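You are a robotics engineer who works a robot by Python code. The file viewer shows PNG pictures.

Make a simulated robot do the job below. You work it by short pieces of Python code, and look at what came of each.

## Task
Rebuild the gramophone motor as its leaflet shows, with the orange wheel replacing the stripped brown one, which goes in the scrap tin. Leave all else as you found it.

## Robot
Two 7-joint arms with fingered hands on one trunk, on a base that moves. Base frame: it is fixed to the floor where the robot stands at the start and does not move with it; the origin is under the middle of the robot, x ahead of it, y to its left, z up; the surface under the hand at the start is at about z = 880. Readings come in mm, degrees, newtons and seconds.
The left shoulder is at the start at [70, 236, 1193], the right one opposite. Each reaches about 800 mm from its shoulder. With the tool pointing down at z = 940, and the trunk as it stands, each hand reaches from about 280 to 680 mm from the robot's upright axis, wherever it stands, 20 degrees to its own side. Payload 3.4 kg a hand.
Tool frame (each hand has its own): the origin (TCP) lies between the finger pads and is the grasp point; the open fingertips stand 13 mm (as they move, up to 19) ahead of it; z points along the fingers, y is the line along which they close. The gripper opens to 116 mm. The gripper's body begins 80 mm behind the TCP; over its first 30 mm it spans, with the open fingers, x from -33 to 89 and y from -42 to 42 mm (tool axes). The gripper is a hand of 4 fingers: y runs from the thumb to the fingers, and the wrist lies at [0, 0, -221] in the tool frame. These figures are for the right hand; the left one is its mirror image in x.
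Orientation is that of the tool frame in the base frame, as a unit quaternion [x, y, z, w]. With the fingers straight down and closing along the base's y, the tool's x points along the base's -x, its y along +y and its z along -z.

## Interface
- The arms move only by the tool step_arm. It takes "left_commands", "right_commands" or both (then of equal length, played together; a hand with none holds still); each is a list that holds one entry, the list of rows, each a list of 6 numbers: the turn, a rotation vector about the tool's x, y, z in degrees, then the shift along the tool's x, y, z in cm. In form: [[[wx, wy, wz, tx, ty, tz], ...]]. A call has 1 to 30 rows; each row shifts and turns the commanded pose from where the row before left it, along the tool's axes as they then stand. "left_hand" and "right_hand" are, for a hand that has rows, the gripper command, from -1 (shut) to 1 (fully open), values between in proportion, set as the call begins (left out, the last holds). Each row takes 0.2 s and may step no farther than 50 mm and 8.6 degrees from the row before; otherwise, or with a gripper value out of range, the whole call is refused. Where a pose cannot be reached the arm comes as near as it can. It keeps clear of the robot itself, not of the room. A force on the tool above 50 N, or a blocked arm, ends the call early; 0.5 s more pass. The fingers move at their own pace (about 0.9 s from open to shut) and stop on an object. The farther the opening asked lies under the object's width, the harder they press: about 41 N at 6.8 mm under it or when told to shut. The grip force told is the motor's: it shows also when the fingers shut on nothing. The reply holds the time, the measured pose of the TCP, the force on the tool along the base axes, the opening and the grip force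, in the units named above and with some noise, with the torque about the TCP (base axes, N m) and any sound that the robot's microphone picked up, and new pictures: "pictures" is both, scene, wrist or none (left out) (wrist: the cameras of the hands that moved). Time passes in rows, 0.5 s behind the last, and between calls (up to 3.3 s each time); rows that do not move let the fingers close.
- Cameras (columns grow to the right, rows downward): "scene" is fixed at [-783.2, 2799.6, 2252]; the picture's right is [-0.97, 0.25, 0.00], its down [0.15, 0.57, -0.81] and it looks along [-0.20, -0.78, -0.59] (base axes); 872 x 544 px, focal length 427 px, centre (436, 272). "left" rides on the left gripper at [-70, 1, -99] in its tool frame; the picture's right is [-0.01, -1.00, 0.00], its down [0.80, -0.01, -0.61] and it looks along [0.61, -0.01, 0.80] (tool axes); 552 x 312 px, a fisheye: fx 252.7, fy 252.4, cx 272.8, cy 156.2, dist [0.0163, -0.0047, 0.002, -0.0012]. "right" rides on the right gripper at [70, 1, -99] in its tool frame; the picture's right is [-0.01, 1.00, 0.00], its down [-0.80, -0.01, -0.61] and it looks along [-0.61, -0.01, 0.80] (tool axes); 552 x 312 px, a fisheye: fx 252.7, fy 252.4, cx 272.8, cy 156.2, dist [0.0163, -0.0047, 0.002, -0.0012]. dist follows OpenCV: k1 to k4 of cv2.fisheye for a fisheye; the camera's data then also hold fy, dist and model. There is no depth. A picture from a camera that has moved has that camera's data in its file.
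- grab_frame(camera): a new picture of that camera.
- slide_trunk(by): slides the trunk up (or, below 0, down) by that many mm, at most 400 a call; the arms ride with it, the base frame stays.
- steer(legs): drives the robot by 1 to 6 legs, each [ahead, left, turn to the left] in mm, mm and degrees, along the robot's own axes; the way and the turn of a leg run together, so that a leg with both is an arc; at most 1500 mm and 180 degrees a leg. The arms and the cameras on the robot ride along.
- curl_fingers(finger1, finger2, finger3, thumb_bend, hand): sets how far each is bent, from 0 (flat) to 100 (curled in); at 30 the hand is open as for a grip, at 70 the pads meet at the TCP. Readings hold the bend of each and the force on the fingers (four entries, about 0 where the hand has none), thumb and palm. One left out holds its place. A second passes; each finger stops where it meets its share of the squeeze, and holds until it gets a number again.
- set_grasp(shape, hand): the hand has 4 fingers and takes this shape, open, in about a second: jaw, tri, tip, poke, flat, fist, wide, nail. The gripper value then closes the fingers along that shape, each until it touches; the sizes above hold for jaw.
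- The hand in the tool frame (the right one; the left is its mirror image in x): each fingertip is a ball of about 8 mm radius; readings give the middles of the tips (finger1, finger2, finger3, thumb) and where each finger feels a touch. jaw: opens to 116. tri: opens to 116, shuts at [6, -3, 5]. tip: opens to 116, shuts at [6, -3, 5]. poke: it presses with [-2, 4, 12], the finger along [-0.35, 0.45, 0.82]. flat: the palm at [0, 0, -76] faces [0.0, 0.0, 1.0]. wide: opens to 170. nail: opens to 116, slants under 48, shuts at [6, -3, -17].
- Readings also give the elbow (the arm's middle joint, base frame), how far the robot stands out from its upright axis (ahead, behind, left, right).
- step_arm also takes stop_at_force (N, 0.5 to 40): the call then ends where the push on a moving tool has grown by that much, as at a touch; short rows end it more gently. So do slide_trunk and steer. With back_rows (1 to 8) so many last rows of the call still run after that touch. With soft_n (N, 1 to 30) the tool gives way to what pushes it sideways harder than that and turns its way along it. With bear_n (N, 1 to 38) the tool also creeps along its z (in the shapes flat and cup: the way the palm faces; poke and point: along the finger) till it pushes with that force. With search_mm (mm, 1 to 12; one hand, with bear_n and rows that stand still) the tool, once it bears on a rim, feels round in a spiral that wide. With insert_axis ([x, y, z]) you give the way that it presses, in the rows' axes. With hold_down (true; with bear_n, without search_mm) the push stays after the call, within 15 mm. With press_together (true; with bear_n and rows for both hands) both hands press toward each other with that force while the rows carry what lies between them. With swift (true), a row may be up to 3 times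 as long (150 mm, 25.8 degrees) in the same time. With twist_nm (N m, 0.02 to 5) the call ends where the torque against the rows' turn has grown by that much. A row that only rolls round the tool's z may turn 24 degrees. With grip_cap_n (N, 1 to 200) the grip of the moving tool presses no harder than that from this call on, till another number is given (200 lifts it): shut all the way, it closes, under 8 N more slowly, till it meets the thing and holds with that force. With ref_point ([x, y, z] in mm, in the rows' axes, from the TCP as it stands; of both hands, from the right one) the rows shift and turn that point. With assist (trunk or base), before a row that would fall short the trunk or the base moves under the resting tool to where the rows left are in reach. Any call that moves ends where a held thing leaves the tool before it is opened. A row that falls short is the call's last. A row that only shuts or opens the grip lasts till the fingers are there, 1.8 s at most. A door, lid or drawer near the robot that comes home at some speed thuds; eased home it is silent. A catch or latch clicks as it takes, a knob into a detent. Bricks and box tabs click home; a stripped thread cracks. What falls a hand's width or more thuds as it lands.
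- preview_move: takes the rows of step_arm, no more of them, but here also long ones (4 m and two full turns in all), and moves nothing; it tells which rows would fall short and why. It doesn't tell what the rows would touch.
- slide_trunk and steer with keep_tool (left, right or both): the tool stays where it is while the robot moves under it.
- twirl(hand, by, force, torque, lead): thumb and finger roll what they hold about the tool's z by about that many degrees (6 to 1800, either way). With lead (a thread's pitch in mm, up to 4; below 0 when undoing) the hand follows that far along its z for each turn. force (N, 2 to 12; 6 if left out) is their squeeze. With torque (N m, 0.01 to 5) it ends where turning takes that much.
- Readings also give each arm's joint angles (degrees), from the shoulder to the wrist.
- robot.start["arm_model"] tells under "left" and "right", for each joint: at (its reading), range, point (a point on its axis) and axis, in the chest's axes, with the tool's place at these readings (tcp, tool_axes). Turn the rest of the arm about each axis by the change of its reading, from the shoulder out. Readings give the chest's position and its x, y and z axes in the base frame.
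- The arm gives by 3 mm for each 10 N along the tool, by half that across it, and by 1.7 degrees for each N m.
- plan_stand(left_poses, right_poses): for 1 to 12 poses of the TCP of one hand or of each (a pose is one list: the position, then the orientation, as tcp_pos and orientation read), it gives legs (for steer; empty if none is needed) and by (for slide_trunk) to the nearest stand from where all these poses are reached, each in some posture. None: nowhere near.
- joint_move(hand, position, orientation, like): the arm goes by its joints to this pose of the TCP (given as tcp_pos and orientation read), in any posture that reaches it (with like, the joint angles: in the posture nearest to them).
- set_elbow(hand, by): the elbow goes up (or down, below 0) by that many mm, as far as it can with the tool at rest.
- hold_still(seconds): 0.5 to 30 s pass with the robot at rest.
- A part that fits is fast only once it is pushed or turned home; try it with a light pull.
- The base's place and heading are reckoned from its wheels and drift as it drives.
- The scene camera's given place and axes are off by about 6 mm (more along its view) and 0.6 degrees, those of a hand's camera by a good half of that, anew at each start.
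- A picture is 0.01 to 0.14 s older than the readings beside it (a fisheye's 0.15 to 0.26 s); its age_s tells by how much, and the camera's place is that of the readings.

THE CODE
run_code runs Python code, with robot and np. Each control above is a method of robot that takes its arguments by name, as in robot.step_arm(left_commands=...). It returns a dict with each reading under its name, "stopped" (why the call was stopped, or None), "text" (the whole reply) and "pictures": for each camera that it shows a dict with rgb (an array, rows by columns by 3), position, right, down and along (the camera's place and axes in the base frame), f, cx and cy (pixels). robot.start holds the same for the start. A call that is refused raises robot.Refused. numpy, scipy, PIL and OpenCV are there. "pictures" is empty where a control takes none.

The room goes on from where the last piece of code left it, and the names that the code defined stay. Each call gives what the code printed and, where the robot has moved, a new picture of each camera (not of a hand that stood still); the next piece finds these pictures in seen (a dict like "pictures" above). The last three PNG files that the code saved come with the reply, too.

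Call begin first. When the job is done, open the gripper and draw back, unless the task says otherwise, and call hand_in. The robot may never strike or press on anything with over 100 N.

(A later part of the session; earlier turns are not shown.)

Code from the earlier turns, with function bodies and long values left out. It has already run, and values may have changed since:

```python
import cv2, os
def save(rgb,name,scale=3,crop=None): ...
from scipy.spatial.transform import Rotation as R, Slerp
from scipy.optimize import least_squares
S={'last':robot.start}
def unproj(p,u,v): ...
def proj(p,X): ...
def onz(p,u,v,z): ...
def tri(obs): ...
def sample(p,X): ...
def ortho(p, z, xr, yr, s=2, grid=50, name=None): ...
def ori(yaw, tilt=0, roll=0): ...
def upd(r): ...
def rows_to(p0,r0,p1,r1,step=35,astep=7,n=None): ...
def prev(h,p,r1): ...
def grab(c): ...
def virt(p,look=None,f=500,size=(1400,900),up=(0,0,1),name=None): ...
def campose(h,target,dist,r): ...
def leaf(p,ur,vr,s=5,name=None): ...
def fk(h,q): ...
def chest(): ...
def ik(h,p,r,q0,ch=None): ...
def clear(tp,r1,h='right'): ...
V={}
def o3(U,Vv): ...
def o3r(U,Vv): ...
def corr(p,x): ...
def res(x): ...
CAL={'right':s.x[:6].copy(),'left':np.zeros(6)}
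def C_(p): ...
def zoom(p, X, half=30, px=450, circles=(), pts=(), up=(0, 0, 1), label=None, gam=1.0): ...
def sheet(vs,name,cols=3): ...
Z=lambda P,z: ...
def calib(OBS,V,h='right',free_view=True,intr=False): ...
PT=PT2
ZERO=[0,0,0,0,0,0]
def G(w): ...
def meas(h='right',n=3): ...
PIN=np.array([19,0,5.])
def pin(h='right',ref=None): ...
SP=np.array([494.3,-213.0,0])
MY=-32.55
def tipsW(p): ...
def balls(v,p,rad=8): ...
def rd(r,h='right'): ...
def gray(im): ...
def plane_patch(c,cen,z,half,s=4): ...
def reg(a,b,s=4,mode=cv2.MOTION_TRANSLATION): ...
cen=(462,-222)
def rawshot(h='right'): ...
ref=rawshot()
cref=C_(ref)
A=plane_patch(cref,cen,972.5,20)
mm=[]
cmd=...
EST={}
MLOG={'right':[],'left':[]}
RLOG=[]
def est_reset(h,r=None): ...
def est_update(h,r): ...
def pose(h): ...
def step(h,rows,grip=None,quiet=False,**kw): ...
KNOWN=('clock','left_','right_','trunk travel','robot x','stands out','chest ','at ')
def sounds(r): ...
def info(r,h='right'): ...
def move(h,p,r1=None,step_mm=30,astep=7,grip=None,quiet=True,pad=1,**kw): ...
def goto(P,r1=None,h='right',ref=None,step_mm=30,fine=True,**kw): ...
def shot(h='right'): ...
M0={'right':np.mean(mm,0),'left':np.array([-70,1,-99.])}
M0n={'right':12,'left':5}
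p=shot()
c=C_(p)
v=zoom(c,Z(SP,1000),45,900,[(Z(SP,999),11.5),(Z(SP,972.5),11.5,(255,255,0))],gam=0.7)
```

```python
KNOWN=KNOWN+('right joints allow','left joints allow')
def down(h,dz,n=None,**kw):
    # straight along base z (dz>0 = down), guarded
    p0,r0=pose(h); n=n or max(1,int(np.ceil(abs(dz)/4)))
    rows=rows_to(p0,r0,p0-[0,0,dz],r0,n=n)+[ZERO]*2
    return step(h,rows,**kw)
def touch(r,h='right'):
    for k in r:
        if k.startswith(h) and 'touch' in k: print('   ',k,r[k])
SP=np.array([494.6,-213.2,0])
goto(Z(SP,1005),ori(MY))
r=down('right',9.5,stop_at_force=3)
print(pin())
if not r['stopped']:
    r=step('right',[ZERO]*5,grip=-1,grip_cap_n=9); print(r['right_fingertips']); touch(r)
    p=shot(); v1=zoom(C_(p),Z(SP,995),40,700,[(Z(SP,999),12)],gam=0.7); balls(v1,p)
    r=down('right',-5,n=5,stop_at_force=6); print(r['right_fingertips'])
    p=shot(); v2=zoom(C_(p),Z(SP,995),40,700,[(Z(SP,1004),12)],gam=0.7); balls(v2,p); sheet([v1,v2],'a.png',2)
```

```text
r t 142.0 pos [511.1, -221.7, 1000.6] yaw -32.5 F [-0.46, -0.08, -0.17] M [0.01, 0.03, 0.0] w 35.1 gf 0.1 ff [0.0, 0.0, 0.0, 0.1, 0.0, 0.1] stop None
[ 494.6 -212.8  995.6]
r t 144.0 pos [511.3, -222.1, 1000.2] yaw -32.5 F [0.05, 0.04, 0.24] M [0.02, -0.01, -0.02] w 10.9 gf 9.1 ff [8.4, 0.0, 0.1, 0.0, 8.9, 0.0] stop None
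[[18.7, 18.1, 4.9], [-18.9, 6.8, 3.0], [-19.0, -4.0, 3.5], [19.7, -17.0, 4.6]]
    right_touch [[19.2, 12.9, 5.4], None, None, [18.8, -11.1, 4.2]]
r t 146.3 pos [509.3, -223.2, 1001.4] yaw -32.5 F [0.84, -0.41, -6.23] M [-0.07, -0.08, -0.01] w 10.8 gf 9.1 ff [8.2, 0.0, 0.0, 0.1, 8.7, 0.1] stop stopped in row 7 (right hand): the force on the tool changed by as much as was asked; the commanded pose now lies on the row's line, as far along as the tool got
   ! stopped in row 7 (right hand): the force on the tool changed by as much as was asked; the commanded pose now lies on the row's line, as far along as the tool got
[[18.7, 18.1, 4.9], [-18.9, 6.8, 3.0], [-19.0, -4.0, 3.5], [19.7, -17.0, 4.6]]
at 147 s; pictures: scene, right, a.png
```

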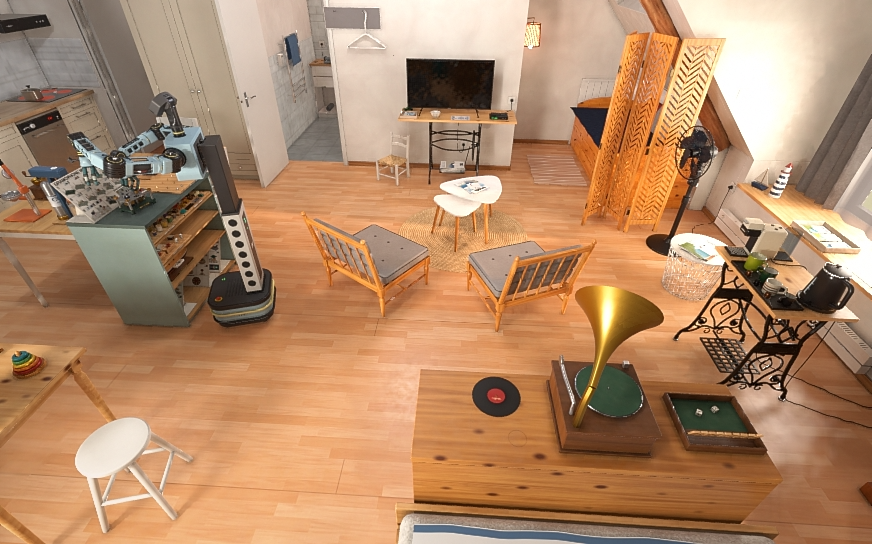

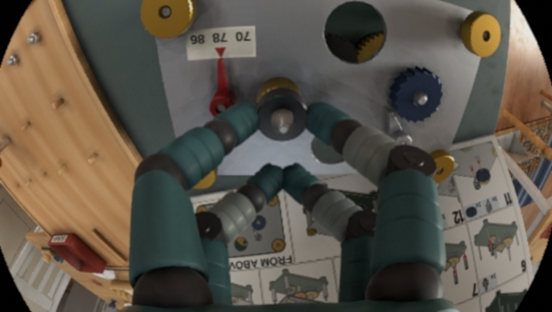

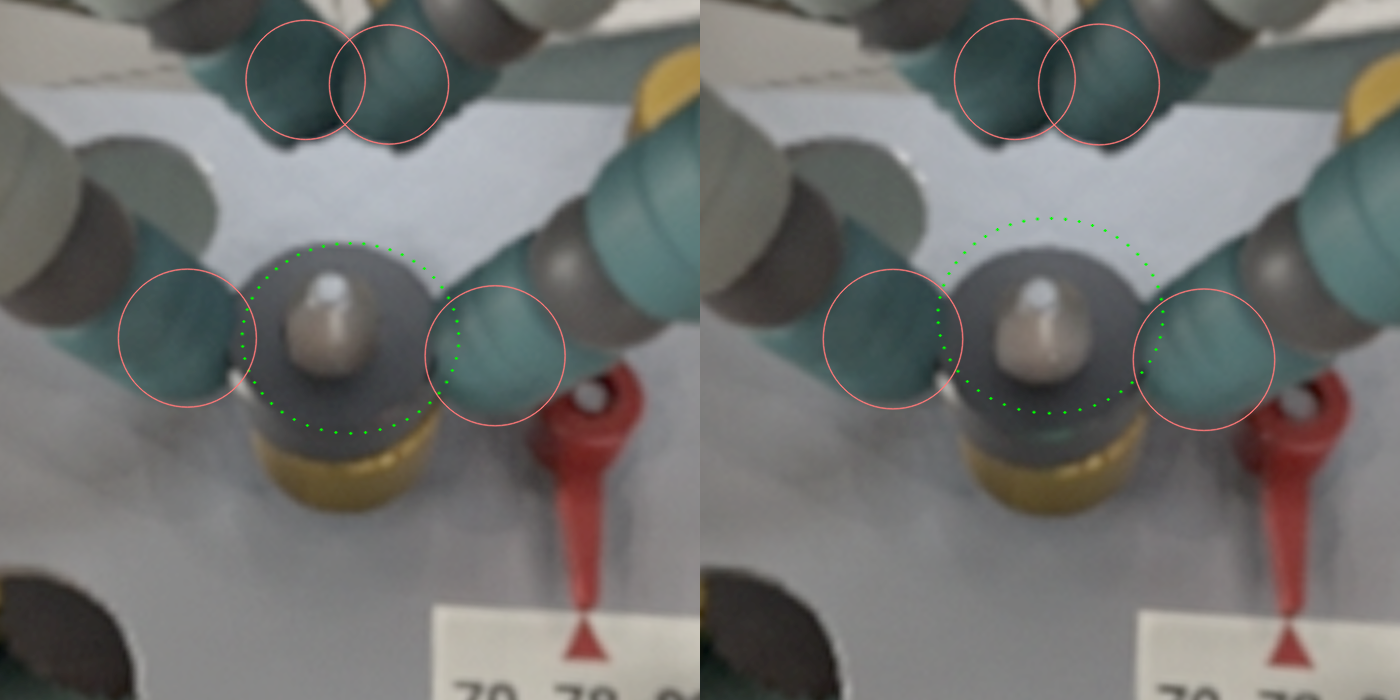

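```python
def mf(r,h='right'): return np.array(r.get(h+'_mean force') or r[h+'_contact_force'])
r=step('right',[ZERO]*3,grip=-1,grip_cap_n=16)
for k in range(6):
    r=step('right',[[0,0,0,0,0,-0.06],ZERO,ZERO,ZERO],quiet=True); F=mf(r); print(k,r['right_tcp_pos'],F,r['right_finger forces'],r['right_touch'])
    if F[2]<-13 or (k>0 and F[2]>-2): break
p=shot(); v2=zoom(C_(p),Z(SP,995),40,700,[(Z(SP,999),12)],gam=0.7); balls(v2,p); sheet([v1,v2],'a.png',2)
```

```text
r t 147.5 pos [509.8, -223.6, 1001.0] yaw -32.5 F [0.9, -1.27, -3.39] M [-0.01, -0.08, 0.01] w 11.0 gf 16.3 ff [14.1, 0.0, 0.0, 0.0, 13.9, 0.0] stop None
0 [509.7, -223.5, 1001.0] [ 1.8 -1.5 -3.3] [14.3, 0.0, 0.0, 0.1, 14.1, 0.0] [[19.6, 11.5, 3.7], None, None, [19.9, -12.3, 3.9]]
1 [509.7, -223.7, 1001.4] [ 1.7 -0.8 -5.2] [14.2, 0.0, 0.1, 0.0, 13.3, 0.0] [[18.8, 12.0, 3.5], None, None, [20.1, -11.8, 3.7]]
2 [511.1, -224.2, 1003.5] [ 1.6 -0.9 -5.9] [13.9, 0.0, 0.1, 0.0, 13.4, 0.0] [[20.4, 12.3, 4.2], None, None, [20.5, -10.8, 4.0]]
   ! heard: pop
3 [511.6, -223.6, 1005.3] [ 2.  -1.6 -1.5] [13.7, 0.0, 0.1, 0.0, 14.6, 0.0] [[20.5, 12.6, 4.3], None, None, [19.9, -9.9, 3.9]]
at 152 s; pictures: scene, right, a.png
```

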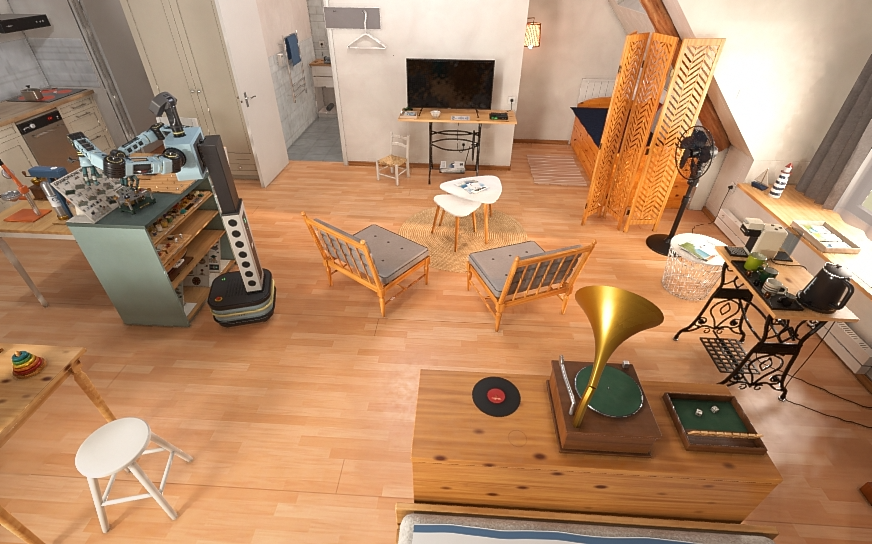

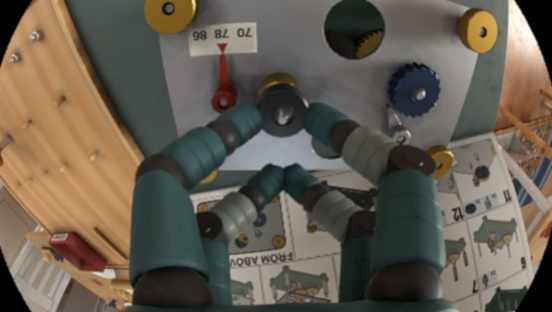

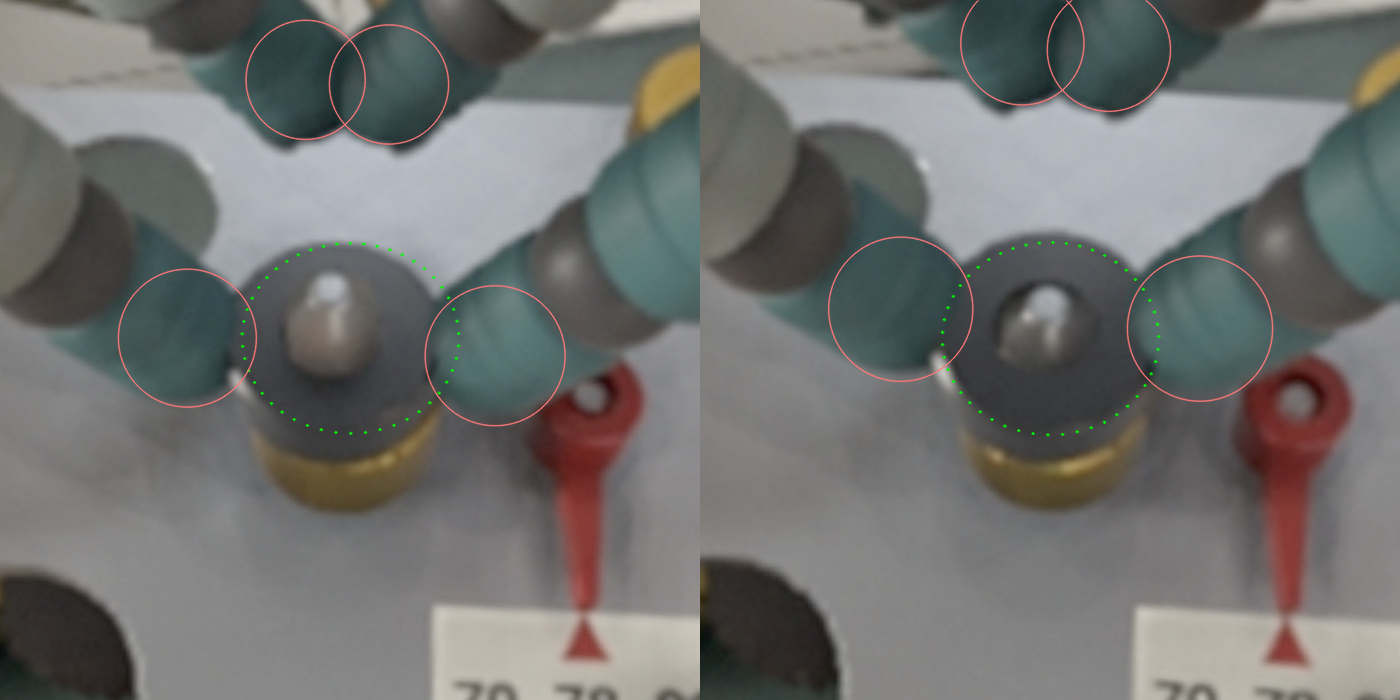

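```python
p0,r0=pose('right')
r=step('right',rows_to(p0,r0,p0+[0.4,-0.3,0.5],r0)+[ZERO]*2)
r=down('right',-20,n=10,stop_at_force=5)
p=shot(); V['collar_up']=p
v2=zoom(C_(p),pin(),40,700,[(pin()+[0,0,3.5],12)],gam=0.7); balls(v2,p)
v3=zoom(C_(p),Z(SP,990),40,700,[(Z(SP,989),11.5)],gam=0.7)
sheet([v2,v3],'a.png',2)
```

```text
r t 152.5 pos [511.7, -223.8, 1005.5] yaw -32.5 F [2.26, -1.69, -0.51] M [-0.03, -0.06, 0.01] w 11.4 gf 15.5 ff [13.4, 0.0, 0.0, 0.1, 14.0, 0.0] stop None
r t 155.1 pos [512.6, -223.6, 1026.0] yaw -32.5 F [-0.06, 0.05, -0.17] M [0.0, -0.02, 0.0] w 9.4 gf 7.1 ff [4.8, 0.0, 0.0, 0.0, 4.9, 0.0] stop None
at 156 s; pictures: scene, right, a.png
```

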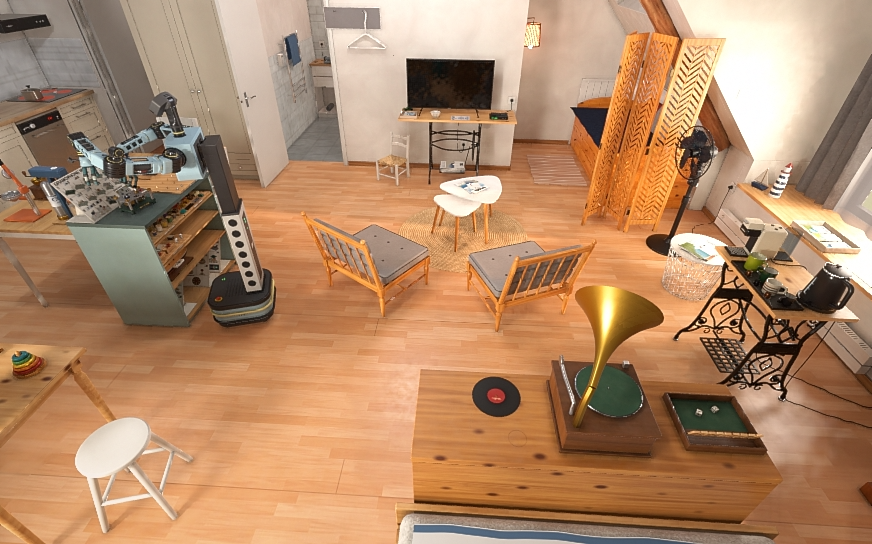

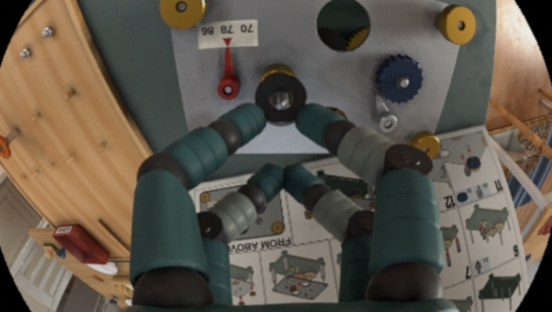

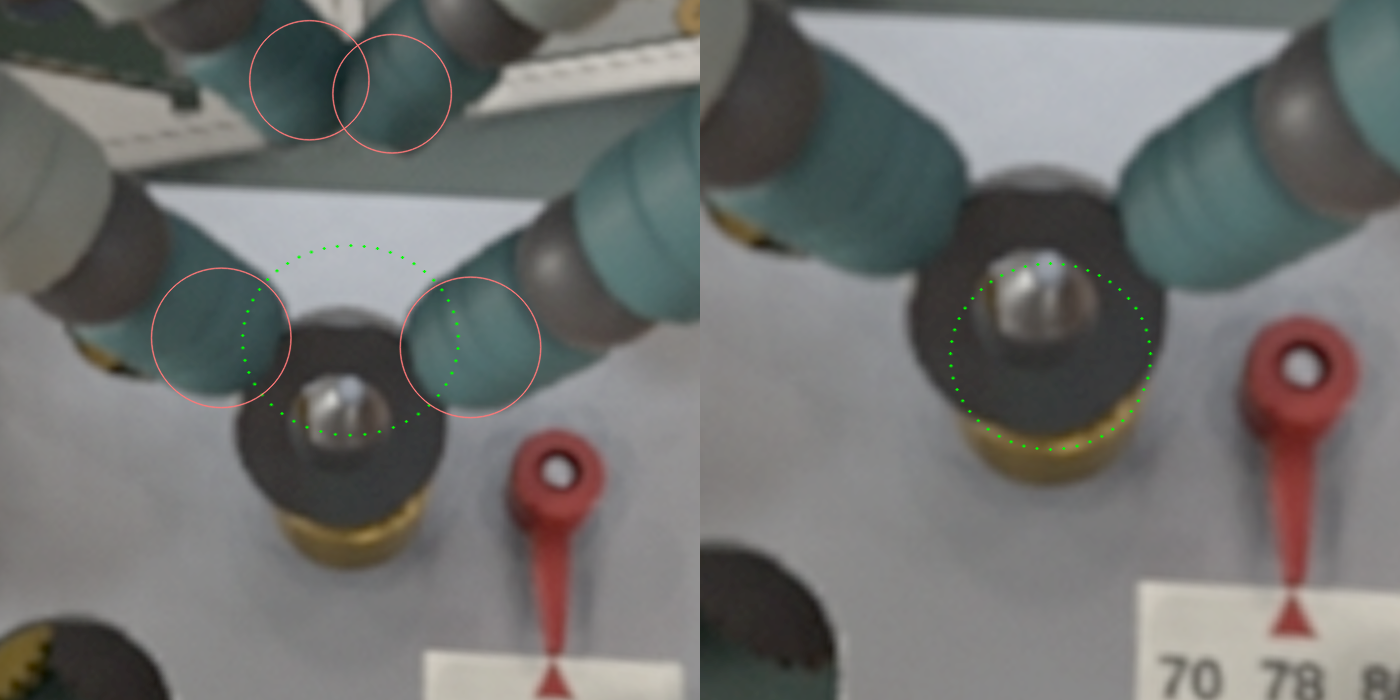

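```python
r=step('right',[ZERO],grip_cap_n=4); print(r['right_fingertips'],r['right_touch'])
p=shot(); print(S['last']['right_touch'],S['last']['right_finger forces'],S['last']['right_fingertips'])
v3=zoom(C_(p),Z(SP,1005),30,900,[(Z(SP,989),11.5)],[Z(SP,1007)],gam=0.6); balls(v3,p)
sheet([v3],'a.png',1)
```

```text
r t 156.4 pos [512.5, -223.6, 1026.0] yaw -32.5 F [-0.1, 0.16, -0.19] M [0.03, -0.02, -0.03] w 7.7 gf 2.7 ff [1.6, 0.0, 0.0, 0.0, 1.5, 0.1] stop None
[[19.4, 15.1, 3.2], [-19.1, 7.7, 5.2], [-18.7, -4.0, 4.8], [18.6, -15.6, 4.8]] [[20.4, 10.1, 5.3], None, None, [21.3, -10.1, 4.6]]
[[19.4, 9.9, 5.5], None, None, [21.0, -8.2, 5.7]] [1.9, 0.1, 0.0, 0.0, 2.0, 0.0] [[19.4, 15.1, 3.2], [-19.1, 7.7, 5.2], [-18.7, -4.0, 4.8], [19.2, -13.9, 4.7]]
at 157 s; pictures: scene, a.png
```

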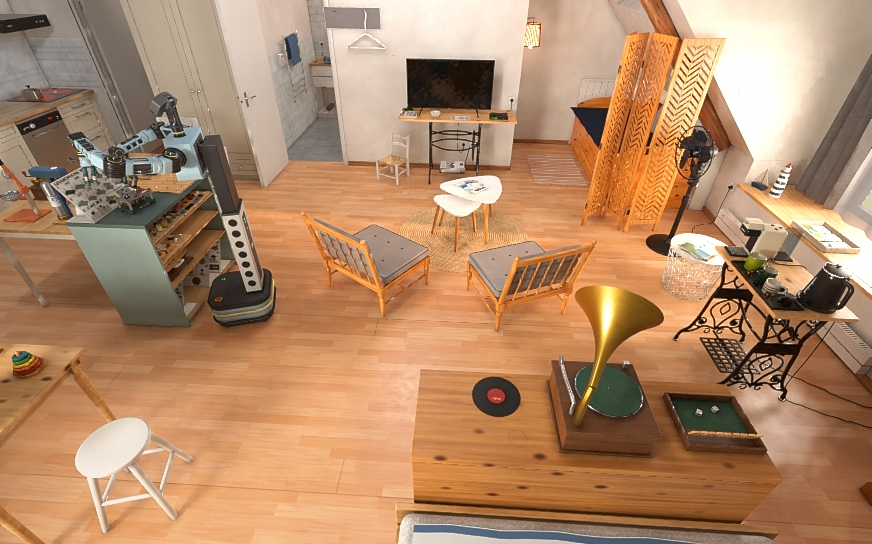

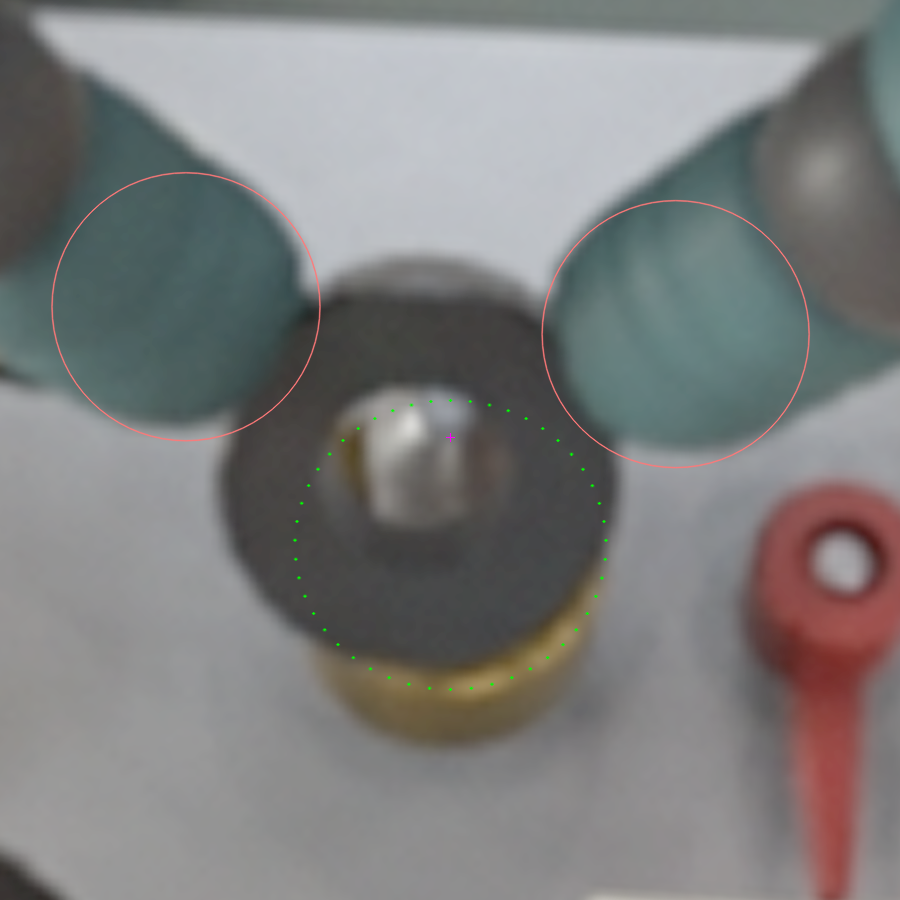

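```python
FW=np.array([np.cos(np.radians(MY)),np.sin(np.radians(MY)),0]); LF=np.array([-FW[1],FW[0],0])
vs=[]
for d in [FW*2.5-LF*0.7+[0,0,-5.5],FW*3+[0,0,-5.5],FW*2.5+[0,0,-4]]:
    p0,r0=pose('right')
    r=step('right',rows_to(p0,r0,p0+d,r0,n=3),stop_at_force=3); print(r['right_touch'])
    p=dict(robot.grab_frame(camera='right')['pictures']['right'])
    vs.append(zoom(corr(p,CAL['right']),Z(SP,1000),30,500,[(Z(SP,989),11.5)],[Z(SP,1007)],gam=0.6))
    if r['stopped']: break
sheet(vs,'a.png',3)
```

```text
r t 158.1 pos [513.4, -225.8, 1020.7] yaw -32.5 F [0.6, 0.3, -0.1] M [-0.01, 0.02, -0.01] w 7.1 gf 3.0 ff [2.0, 0.0, 0.1, 0.0, 2.0, 0.1] stop None
[[19.6, 10.0, 6.7], None, None, [21.0, -8.6, 6.1]]
r t 159.1 pos [514.5, -225.9, 1016.4] yaw -32.5 F [-0.2, -1.3, 2.2] M [0.0, 0.05, 0.0] w 7.1 gf 3.7 ff [2.3, 0.0, 0.0, 0.1, 2.7, 0.0] stop None
[[20.3, 10.3, 5.0], None, None, [21.6, -9.1, 6.0]]
r t 160.3 pos [518.4, -227.6, 1010.1] yaw -32.5 F [0.3, 0.0, 0.3] M [0.04, -0.01, 0.05] w 7.1 gf 3.1 ff [2.0, 0.1, 0.1, 0.1, 1.8, 0.1] stop None
[[20.7, 9.1, 4.3], None, None, [20.9, -8.4, 4.7]]
at 160 s; pictures: scene, right, a.png
```

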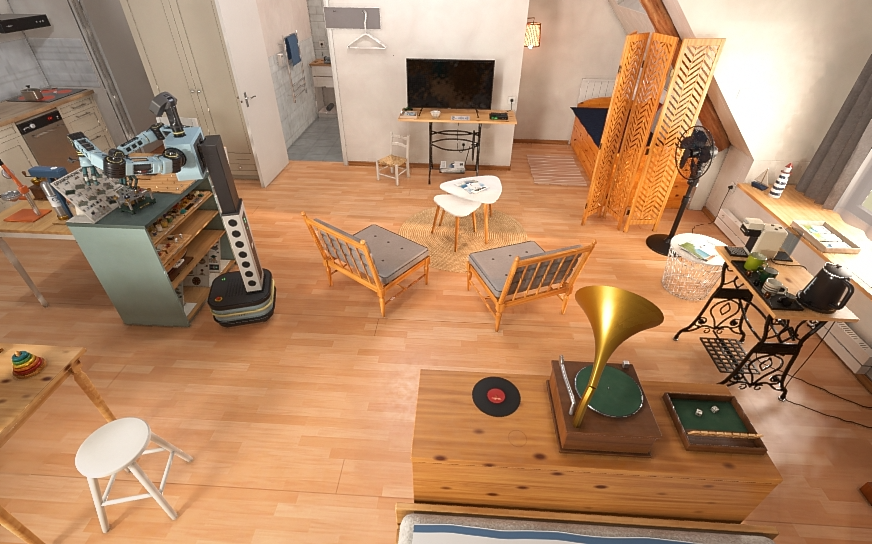

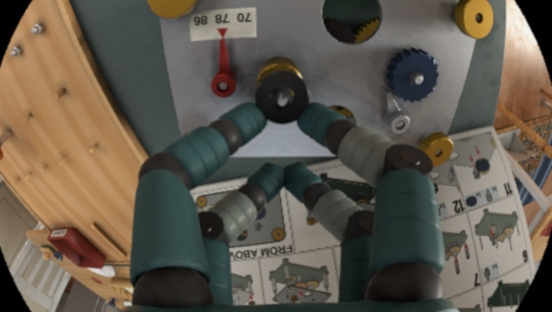

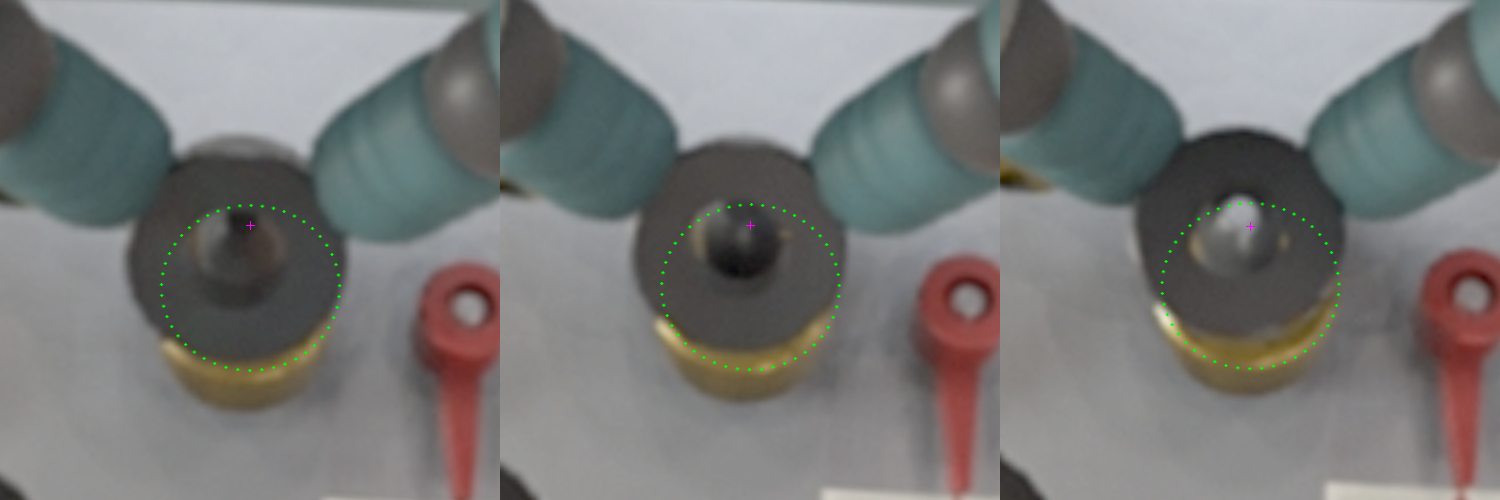

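```python
p0,r0=pose('right')
r=step('right',rows_to(p0,r0,p0+FW*1.5+LF*0.5+[0,0,-4],r0,n=3),stop_at_force=3); print(r['right_touch'])
r=step('right',[ZERO]*3,grip=G(36))
goto(Z(SP,1015),ori(MY))
p=shot(); V[11]=p; c=C_(p)
v=zoom(c,Z(SP,1000),45,900,[(Z(SP,999),12),(Z(SP,972.5),11.5,(255,255,0))],gam=0.7); balls(v,p); sheet([v],'a.png',1)
print(reg(plane_patch(C_(V[10]),cen,972.5,20),plane_patch(c,cen,972.5,20)))
```

```text
r t 161.3 pos [517.7, -228.5, 1007.1] yaw -32.5 F [0.1, 0.1, -0.1] M [0.03, 0.0, -0.01] w 7.1 gf 3.3 ff [1.7, 0.0, 0.1, 0.0, 1.8, 0.0] stop None
[[21.1, 8.7, 4.7], None, None, [20.4, -8.5, 5.3]]
r t 162.8 pos [517.7, -228.5, 1007.1] yaw -32.5 F [0.05, -0.1, -0.22] M [-0.03, -0.03, 0.01] w 37.0 gf 0.0 ff [0.0, 0.1, 0.0, 0.0, 0.0, 0.0] stop None
(array([-0.8,  0.5]), np.float32(0.0), 0.9979017762986157)
at 164 s; pictures: scene, right, a.png
```

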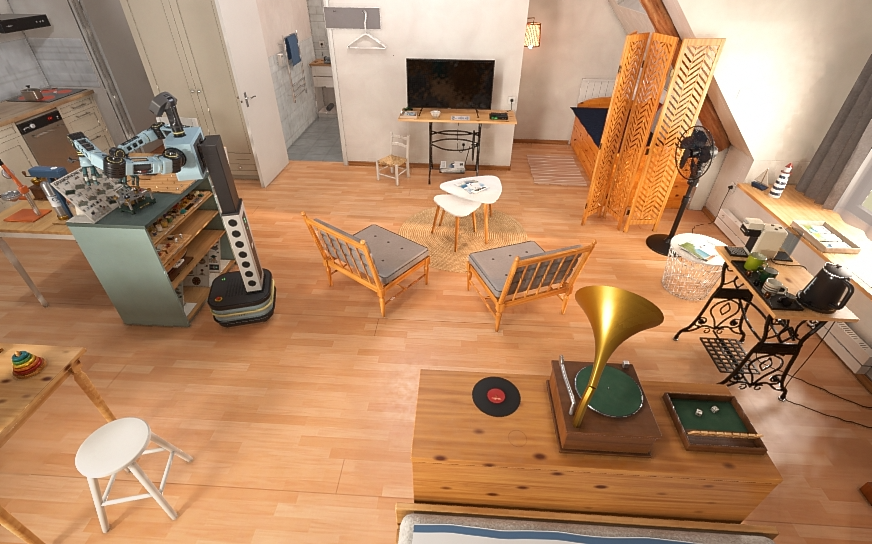

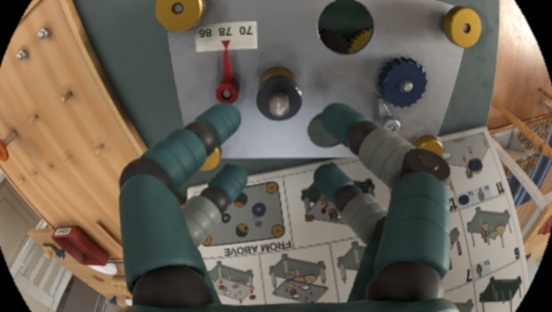

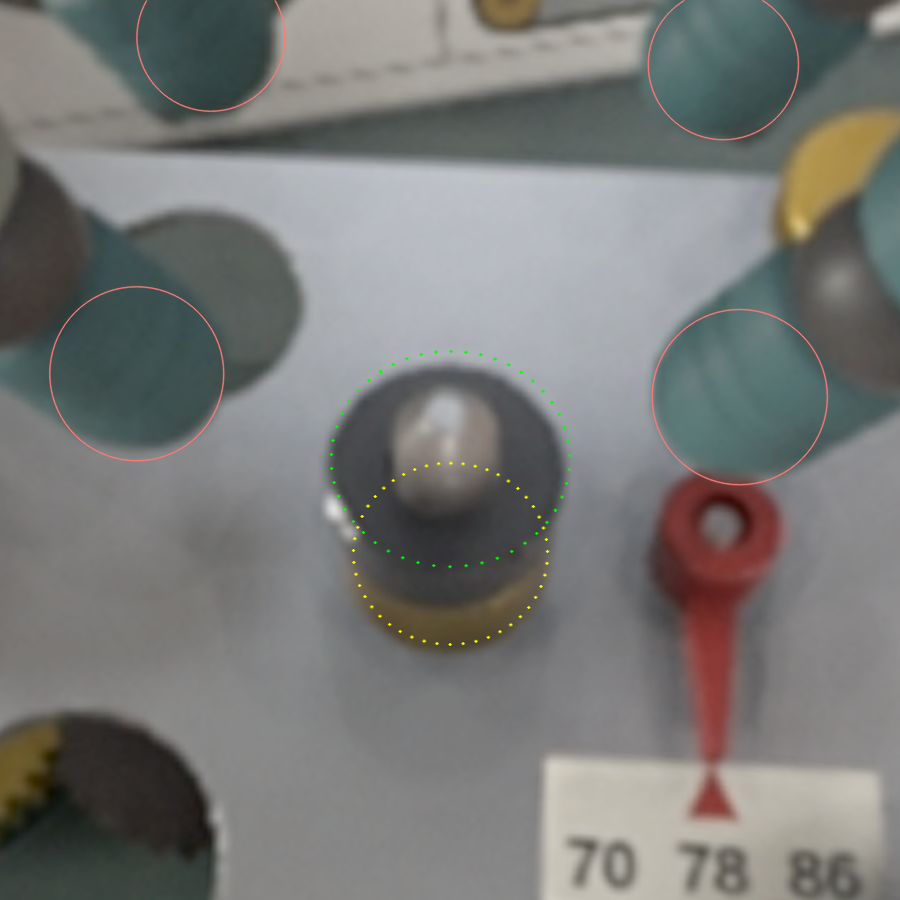

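```python
from scipy.ndimage import map_coordinates, gaussian_filter
def fitcirc(c,cen,rad,arc=(-100,100),win=2.0,fix_r=False,it=2,show=False):
    """fit a horizontal circle at height cen[2]; arc is measured from the direction away from the camera"""
    cen=np.array(cen,float); img=c['rgb'].astype(np.float32)
    for k in range(it):
        away=np.arctan2(*(cen-c['position'])[1::-1])
        arcs=arc if isinstance(arc,list) else [arc]
        t=np.concatenate([away+np.radians(np.arange(a,b+.1,4)) for a,b in arcs])
        w=win if k==0 else min(win,1.2); rs=rad+np.arange(-w,w+.01,0.05)
        D=np.c_[np.cos(t),np.sin(t),0*t]; X=cen+D[:,None,:]*rs[None,:,None]
        uv=proj(c,X); prof=np.stack([map_coordinates(img[...,ch],[uv[...,1],uv[...,0]],order=3) for ch in range(3)],-1)
        prof=gaussian_filter(prof,(0.7,4,0),mode='nearest'); g=np.linalg.norm(np.gradient(prof,axis=1),axis=-1)
        j=g.argmax(1); wt=np.minimum(g.max(1)/np.median(g.max(1)),1.3)*((j>1)&(j<len(rs)-2)); E=X[np.arange(len(t)),j][:,:2]
        f=lambda x: np.r_[wt*(np.linalg.norm(E-x[:2],axis=1)-x[2]),(x[2]-rad)*(30 if fix_r else 0.01)]
        s=least_squares(f,[cen[0],cen[1],rad],loss='cauchy',f_scale=0.15); cen[:2]=s.x[:2]
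        if not fix_r: rad=s.x[2]
    return cen,round(float(rad),2),round(float(np.median(np.abs(s.fun[:-1]))),2)
def intool(p,X): return p['rot'].inv().apply(np.array(X)-p['tcp'])
for i in [0,1,2,9,10,11]:
    c=C_(V[i]); print(i,'collar',fitcirc(c,Z(SP,999),12,(-85,85)),'bush foot',fitcirc(c,Z(SP,972.5),11.5,(120,240)))
    print('   winF',fitcirc(c,Z(PT['winF'],972.5),16.5,(90,270)),'ptr',fitcirc(c,Z(PT['ptr'],984),6.5,(-70,70),win=1.5))
# zoom on the fingertips
p=V[11]; c=C_(p); vs=[]
for T in tipsW(p)[[0,3]]:
    v=zoom(c,T,20,600,gam=0.6); balls(v,p); vs.append(v)
sheet(vs,'a.png',2); print(p['tips'])
```

```text
0 collar (array([ 494.6, -213.3,  999. ]), 11.88, 0.04) bush foot (array([ 494.7, -213.4,  972.5]), 12.07, 0.05)
   winF (array([ 484.2, -159.8,  972.5]), 16.79, 0.05) ptr (array([ 478.9, -239.1,  984. ]), 6.63, 0.04)
1 collar (array([ 495.4, -212.4,  999. ]), 11.57, 0.07) bush foot (array([ 495.2, -212.4,  972.5]), 12.06, 0.09)
   winF (array([ 484.8, -159.2,  972.5]), 16.72, 0.05) ptr (array([ 479.7, -238.2,  984. ]), 6.62, 0.04)
2 collar (array([ 494.2, -213.6,  999. ]), 12.22, 0.08) bush foot (array([ 494.6, -213.4,  972.5]), 11.51, 0.07)
   winF (array([ 484.3, -160.1,  972.5]), 16.61, 0.05) ptr (array([ 479.8, -237.6,  984. ]), 7.06, 0.31)
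9 collar (array([ 493.4, -211.9,  999. ]), 11.9, 0.04) bush foot (array([ 493. , -211.9,  972.5]), 11.62, 0.05)
   winF (array([ 482.9, -158.6,  972.5]), 16.8, 0.07) ptr (array([ 477.9, -237.6,  984. ]), 6.7, 0.04)
10 collar (array([ 494.9, -213.2,  999. ]), 12.01, 0.01) bush foot (array([ 494.9, -213.3,  972.5]), 11.98, 0.04)
   winF (array([ 484.6, -159.5,  972.5]), 17.0, 0.06) ptr (array([ 478.9, -239.5,  984. ]), 6.03, 0.26)
11 collar (array([ 493.5, -212. ,  999. ]), 11.89, 0.05) bush foot (array([ 494.3, -212.7,  972.5]), 12.0, 0.03)
   winF (array([ 483.8, -158.9,  972.5]), 16.93, 0.08) ptr (array([ 478.5, -238.2,  984. ]), 6.79, 0.15)
[[ 19.4  27.4   4.5]
 [-19.7  25.7   4.4]
 [-18.4 -26.2   4.1]
 [ 18.8 -26.4   5.1]]
at 164 s; pictures: a.png
```

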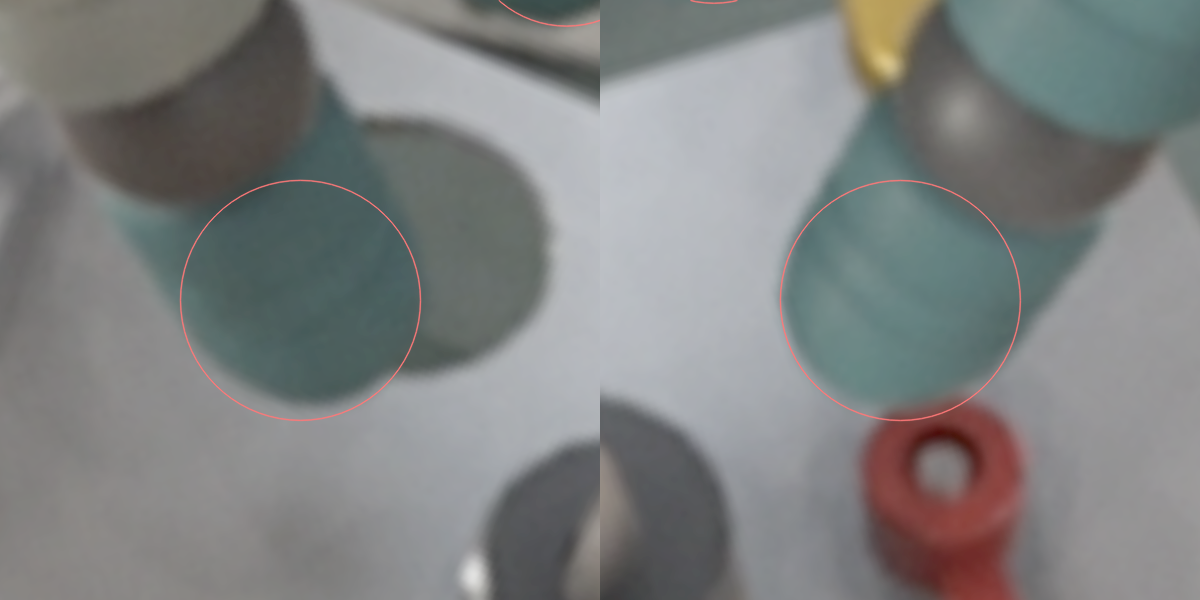

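```python
def rel(h,d,n=None,pad=2,**kw):
    p0,r0=pose(h); kw.setdefault('quiet',True)
    return step(h,rows_to(p0,r0,p0+np.array(d,float),r0,step=8,n=n)+[ZERO]*pad,**kw)
def center_on(cen,rad,arc=(-85,85),h='right',ref=None,it=3,tol=0.35,fix_r=True,win=2.5):
    ref=(PIN*[1 if h=='right' else -1,1,1]) if ref is None else np.array(ref,float)
    for k in range(it):
        p=shot(h); X,rr,e=fitcirc(C_(p),cen,rad,arc,win=win,fix_r=fix_r); d=X-(p['tcp']+p['rot'].apply(ref)); d[2]=0
        print('  seen at',X,'r',rr,'fit',e,'off',np.round(d,2).tolist(),'pinch z %.1f'%(p['tcp']+p['rot'].apply(ref))[2])
        assert np.linalg.norm(d)<4
        if np.linalg.norm(d)<tol or k==it-1: break
        rel(h,d)
    return p,X
def heldview(p,zc,rad,half=30,px=500,label=None,ref=None):
    P_=p['tcp']+p['rot'].apply(PIN if ref is None else ref)
    v=zoom(C_(p),P_,half,px,[(P_+[0,0,zc],rad)],gam=0.6,label=label); return v
goto(Z(SP,1003),ori(MY)); r=down('right',8.3,stop_at_force=3)
p,X=center_on(Z(SP,999),12)
r=step('right',[ZERO]*5,grip=-1,grip_cap_n=5); print(r['right_fingertips'],r['right_touch'])
vs=[]
for k in range(3):
    p=shot(); vs.append(heldview(p,4.3,12)); P_=p['tcp']+p['rot'].apply(PIN)
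    X,rr,e=fitcirc(C_(p),P_+[0,0,4.3],12,[(-50,50)],fix_r=True); print(intool(p,X),e,S['last']['right_touch'],S['last']['right_mean force'],S['last']['right_finger forces'])
    if k==0: r=down('right',-4,stop_at_force=4)
    if k==1: robot.hold_still(seconds=5)
sheet(vs,'a.png',3)
```

```text
r t 165.9 pos [510.9, -223.4, 999.1] yaw -32.6 F [-0.06, 0.1, 0.1] M [-0.02, 0.02, 0.02] w 37.0 gf 0.0 ff [0.1, 0.0, 0.1, 0.0, 0.0, 0.0] stop None
  seen at [ 494.2 -212.8  999. ] r 12.0 fit 0.05 off [-0.46, 0.12, 0.0] pinch z 994.3
  seen at [ 494.  -212.7  999. ] r 12.0 fit 0.05 off [-0.49, 0.18, 0.0] pinch z 994.4
  seen at [ 493.8 -212.7  999. ] r 12.0 fit 0.05 off [-0.55, 0.24, 0.0] pinch z 994.3
r t 170.7 pos [511.0, -223.4, 998.8] yaw -32.6 F [0.06, -0.17, 0.26] M [-0.01, -0.02, 0.01] w 14.6 gf 5.1 ff [3.8, 0.0, 0.0, 0.0, 4.1, 0.0] stop None
   ! heard: snap
[[18.8, 17.8, 4.9], [-18.5, 5.3, 3.3], [-18.9, -7.6, 2.6], [18.9, -17.9, 3.9]] [[17.9, 12.0, 3.9], None, None, [17.7, -11.7, 4.5]]
[17.3  0.9  0.7] 0.03 [[17.5, 13.4, 4.2], None, None, [18.4, -11.0, 4.2]] [0.01, -0.25, 0.2] [4.3, 0.0, 0.0, 0.1, 4.7, 0.1]
r t 172.6 pos [509.2, -223.4, 1002.6] yaw -32.6 F [-0.19, -0.18, -3.04] M [-0.01, -0.02, 0.0] w 13.6 gf 5.0 ff [4.1, 0.0, 0.0, 0.1, 4.0, 0.0] stop stopped in row 3 (right hand): the force on the tool changed by as much as was asked; the commanded pose now lies on the row's line, as far along as the tool got
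   ! stopped in row 3 (right hand): the force on the tool changed by as much as was asked; the commanded pose now lies on the row's line, as far along as the tool got
[18.2  1.   0.7] 0.01 [[16.5, 13.0, 5.3], None, None, [18.5, -10.9, 5.1]] [0.24, -0.12, -1.4] [4.1, 0.1, 0.0, 0.1, 4.2, 0.0]
[18.1  1.   0.7] 0.05 [[17.3, 12.8, 5.0], None, None, [17.8, -10.6, 5.4]] [-0.66, -0.12, -1.22] [4.0, 0.0, 0.1, 0.0, 4.1, 0.0]
at 179 s; pictures: scene, right, a.png
```

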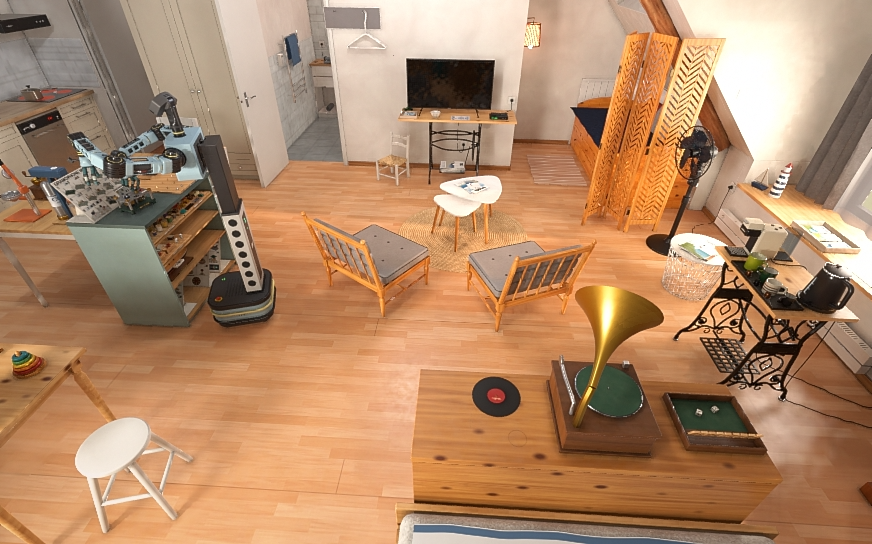

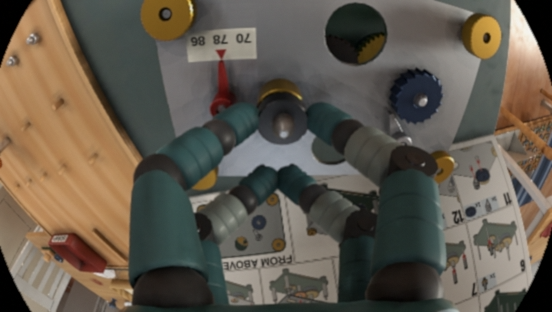

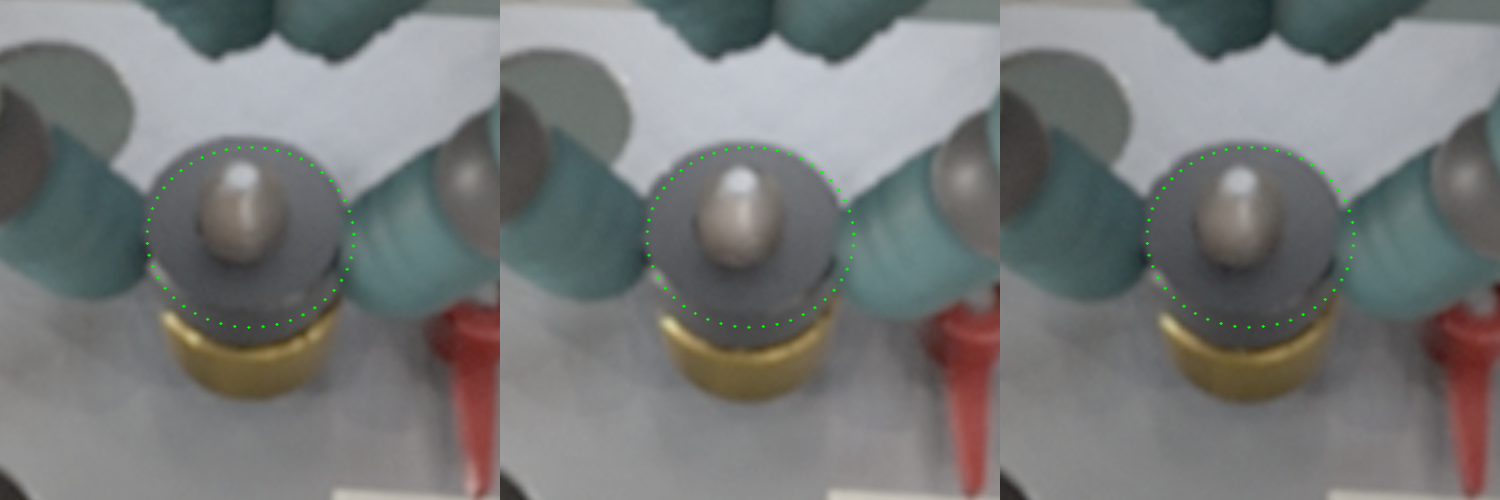

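```python
def center_on(cen,rad,arc=(-85,85),h='right',ref=None,it=4,tol=0.45,fix_r=True,win=2.5,dith=2.0):
    ref=(PIN*[1 if h=='right' else -1,1,1]) if ref is None else np.array(ref,float)
    for k in range(it):
        p=shot(h); X,rr,e=fitcirc(C_(p),cen,rad,arc,win=win,fix_r=fix_r); d=X-(p['tcp']+p['rot'].apply(ref)); d[2]=0
        print('  seen at',X,'r',rr,'fit',e,'off',np.round(d,2).tolist(),'pinch z %.1f'%(p['tcp']+p['rot'].apply(ref))[2])
        assert np.linalg.norm(d)<4
        if np.linalg.norm(d)<tol or k==it-1: break
        p0,r0=pose(h); up=np.array([0,0,dith])
        step(h,rows_to(p0,r0,p0+d+up,r0,n=1)+[ZERO]+rows_to(p0,r0,p0-up,r0,n=1)+[ZERO],quiet=True)
    return p,X
def inhand(zc,rad,arc=[(-50,50)],h='right',ref=None):
    p=shot(h); ref=PIN if ref is None else np.array(ref,float); P_=p['tcp']+p['rot'].apply(ref)
    X,rr,e=fitcirc(C_(p),P_+[0,0,zc],rad,arc,fix_r=True,win=3); L=S['last']
    print('  in hand',intool(p,X),e,'touch',[t for t in L.get(h+'_touch',[]) if t],'F',L[h+'_mean force'],'ff',L[h+'_finger forces'])
    return p,heldview(p,zc,rad,ref=ref),intool(p,X)
def pull(h='right',maxF=11,dz=0.7,nmax=12):
    for k in range(nmax):
        r=rel(h,[0,0,dz],n=1,pad=2); F=mf(r,h)
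        print('  pull',k,F,r[h+'_tcp_pos'][2])
        if 'pop' in r['text']: return True
        if F[2]<-maxF: return False
    return False
step('right',[ZERO]*3,grip=G(32),quiet=True)
goto(Z(SP,998),ori(MY)); goto(Z(SP,994.3),ori(MY))
p,X=center_on(Z(SP,999),12)
r=step('right',[ZERO]*5,grip=-1,grip_cap_n=8)
vs=[inhand(4.5,12)[1]]
ok=pull()
r=step('right',[ZERO],grip_cap_n=5)
vs.append(inhand(4.5,12)[1]); sheet(vs,'a.png',2)
```

```text
seen at [ 495.2 -213.6  999. ] r 12.0 fit 0.05 off [0.76, -0.76, 0.0] pinch z 994.0
  seen at [ 494.4 -213.3  999. ] r 12.0 fit 0.05 off [-0.96, 0.43, 0.0] pinch z 993.1
  seen at [ 495.1 -214.1  999. ] r 12.0 fit 0.05 off [0.48, 0.09, 0.0] pinch z 994.1
  seen at [ 494.8 -213.5  999. ] r 12.0 fit 0.01 off [-0.25, 0.61, 0.0] pinch z 994.0
r t 189.3 pos [511.8, -224.5, 998.2] yaw -32.5 F [-0.01, 0.02, 0.09] M [0.02, 0.0, -0.01] w 11.6 gf 7.0 ff [6.5, 0.1, 0.0, 0.1, 6.2, 0.0] stop None
  in hand [20.   0.6  0.5] 0.05 touch [[19.8, 12.1, 5.2], [20.5, -12.2, 5.3]] F [0.51, -0.26, 0.18] ff [4.4, 0.0, 0.0, 0.0, 4.0, 0.0]
  pull 0 [ 0.8 -0.3  0.2] 998.6
  pull 1 [ 1.6 -0.6 -1.6] 999.0
  pull 2 [ 1.9 -0.1 -2.4] 1001.1
  pull 3 [ 2.2 -0.5 -2.5] 1001.4
  pull 4 [ 2.3  0.6 -3.4] 1001.3
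  pull 5 [ 2.6  0.4 -5.8] 1001.6
  pull 6 [ 1.7 -0.2 -6. ] 1001.8
  pull 7 [ 2.4  0.  -6.5] 1002.0
  pull 8 [ 2.  -0.5 -6.2] 1002.0
   ! heard: pop
  pull 9 [ 3.8 -0.9 -1. ] 1005.6
r t 200.4 pos [510.5, -223.9, 1005.7] yaw -32.6 F [3.46, -0.63, -0.78] M [-0.07, -0.04, 0.01] w 11.5 gf 5.0 ff [6.7, 0.1, 0.0, 0.0, 5.8, 0.0] stop None
  in hand [21.7 -0.   0.5] 0.02 touch [[21.5, 12.3, 5.5], [20.4, -12.2, 5.6]] F [2.89, -0.26, -0.75] ff [5.7, 0.1, 0.1, 0.0, 4.9, 0.0]
at 201 s; pictures: scene, right, a.png
```

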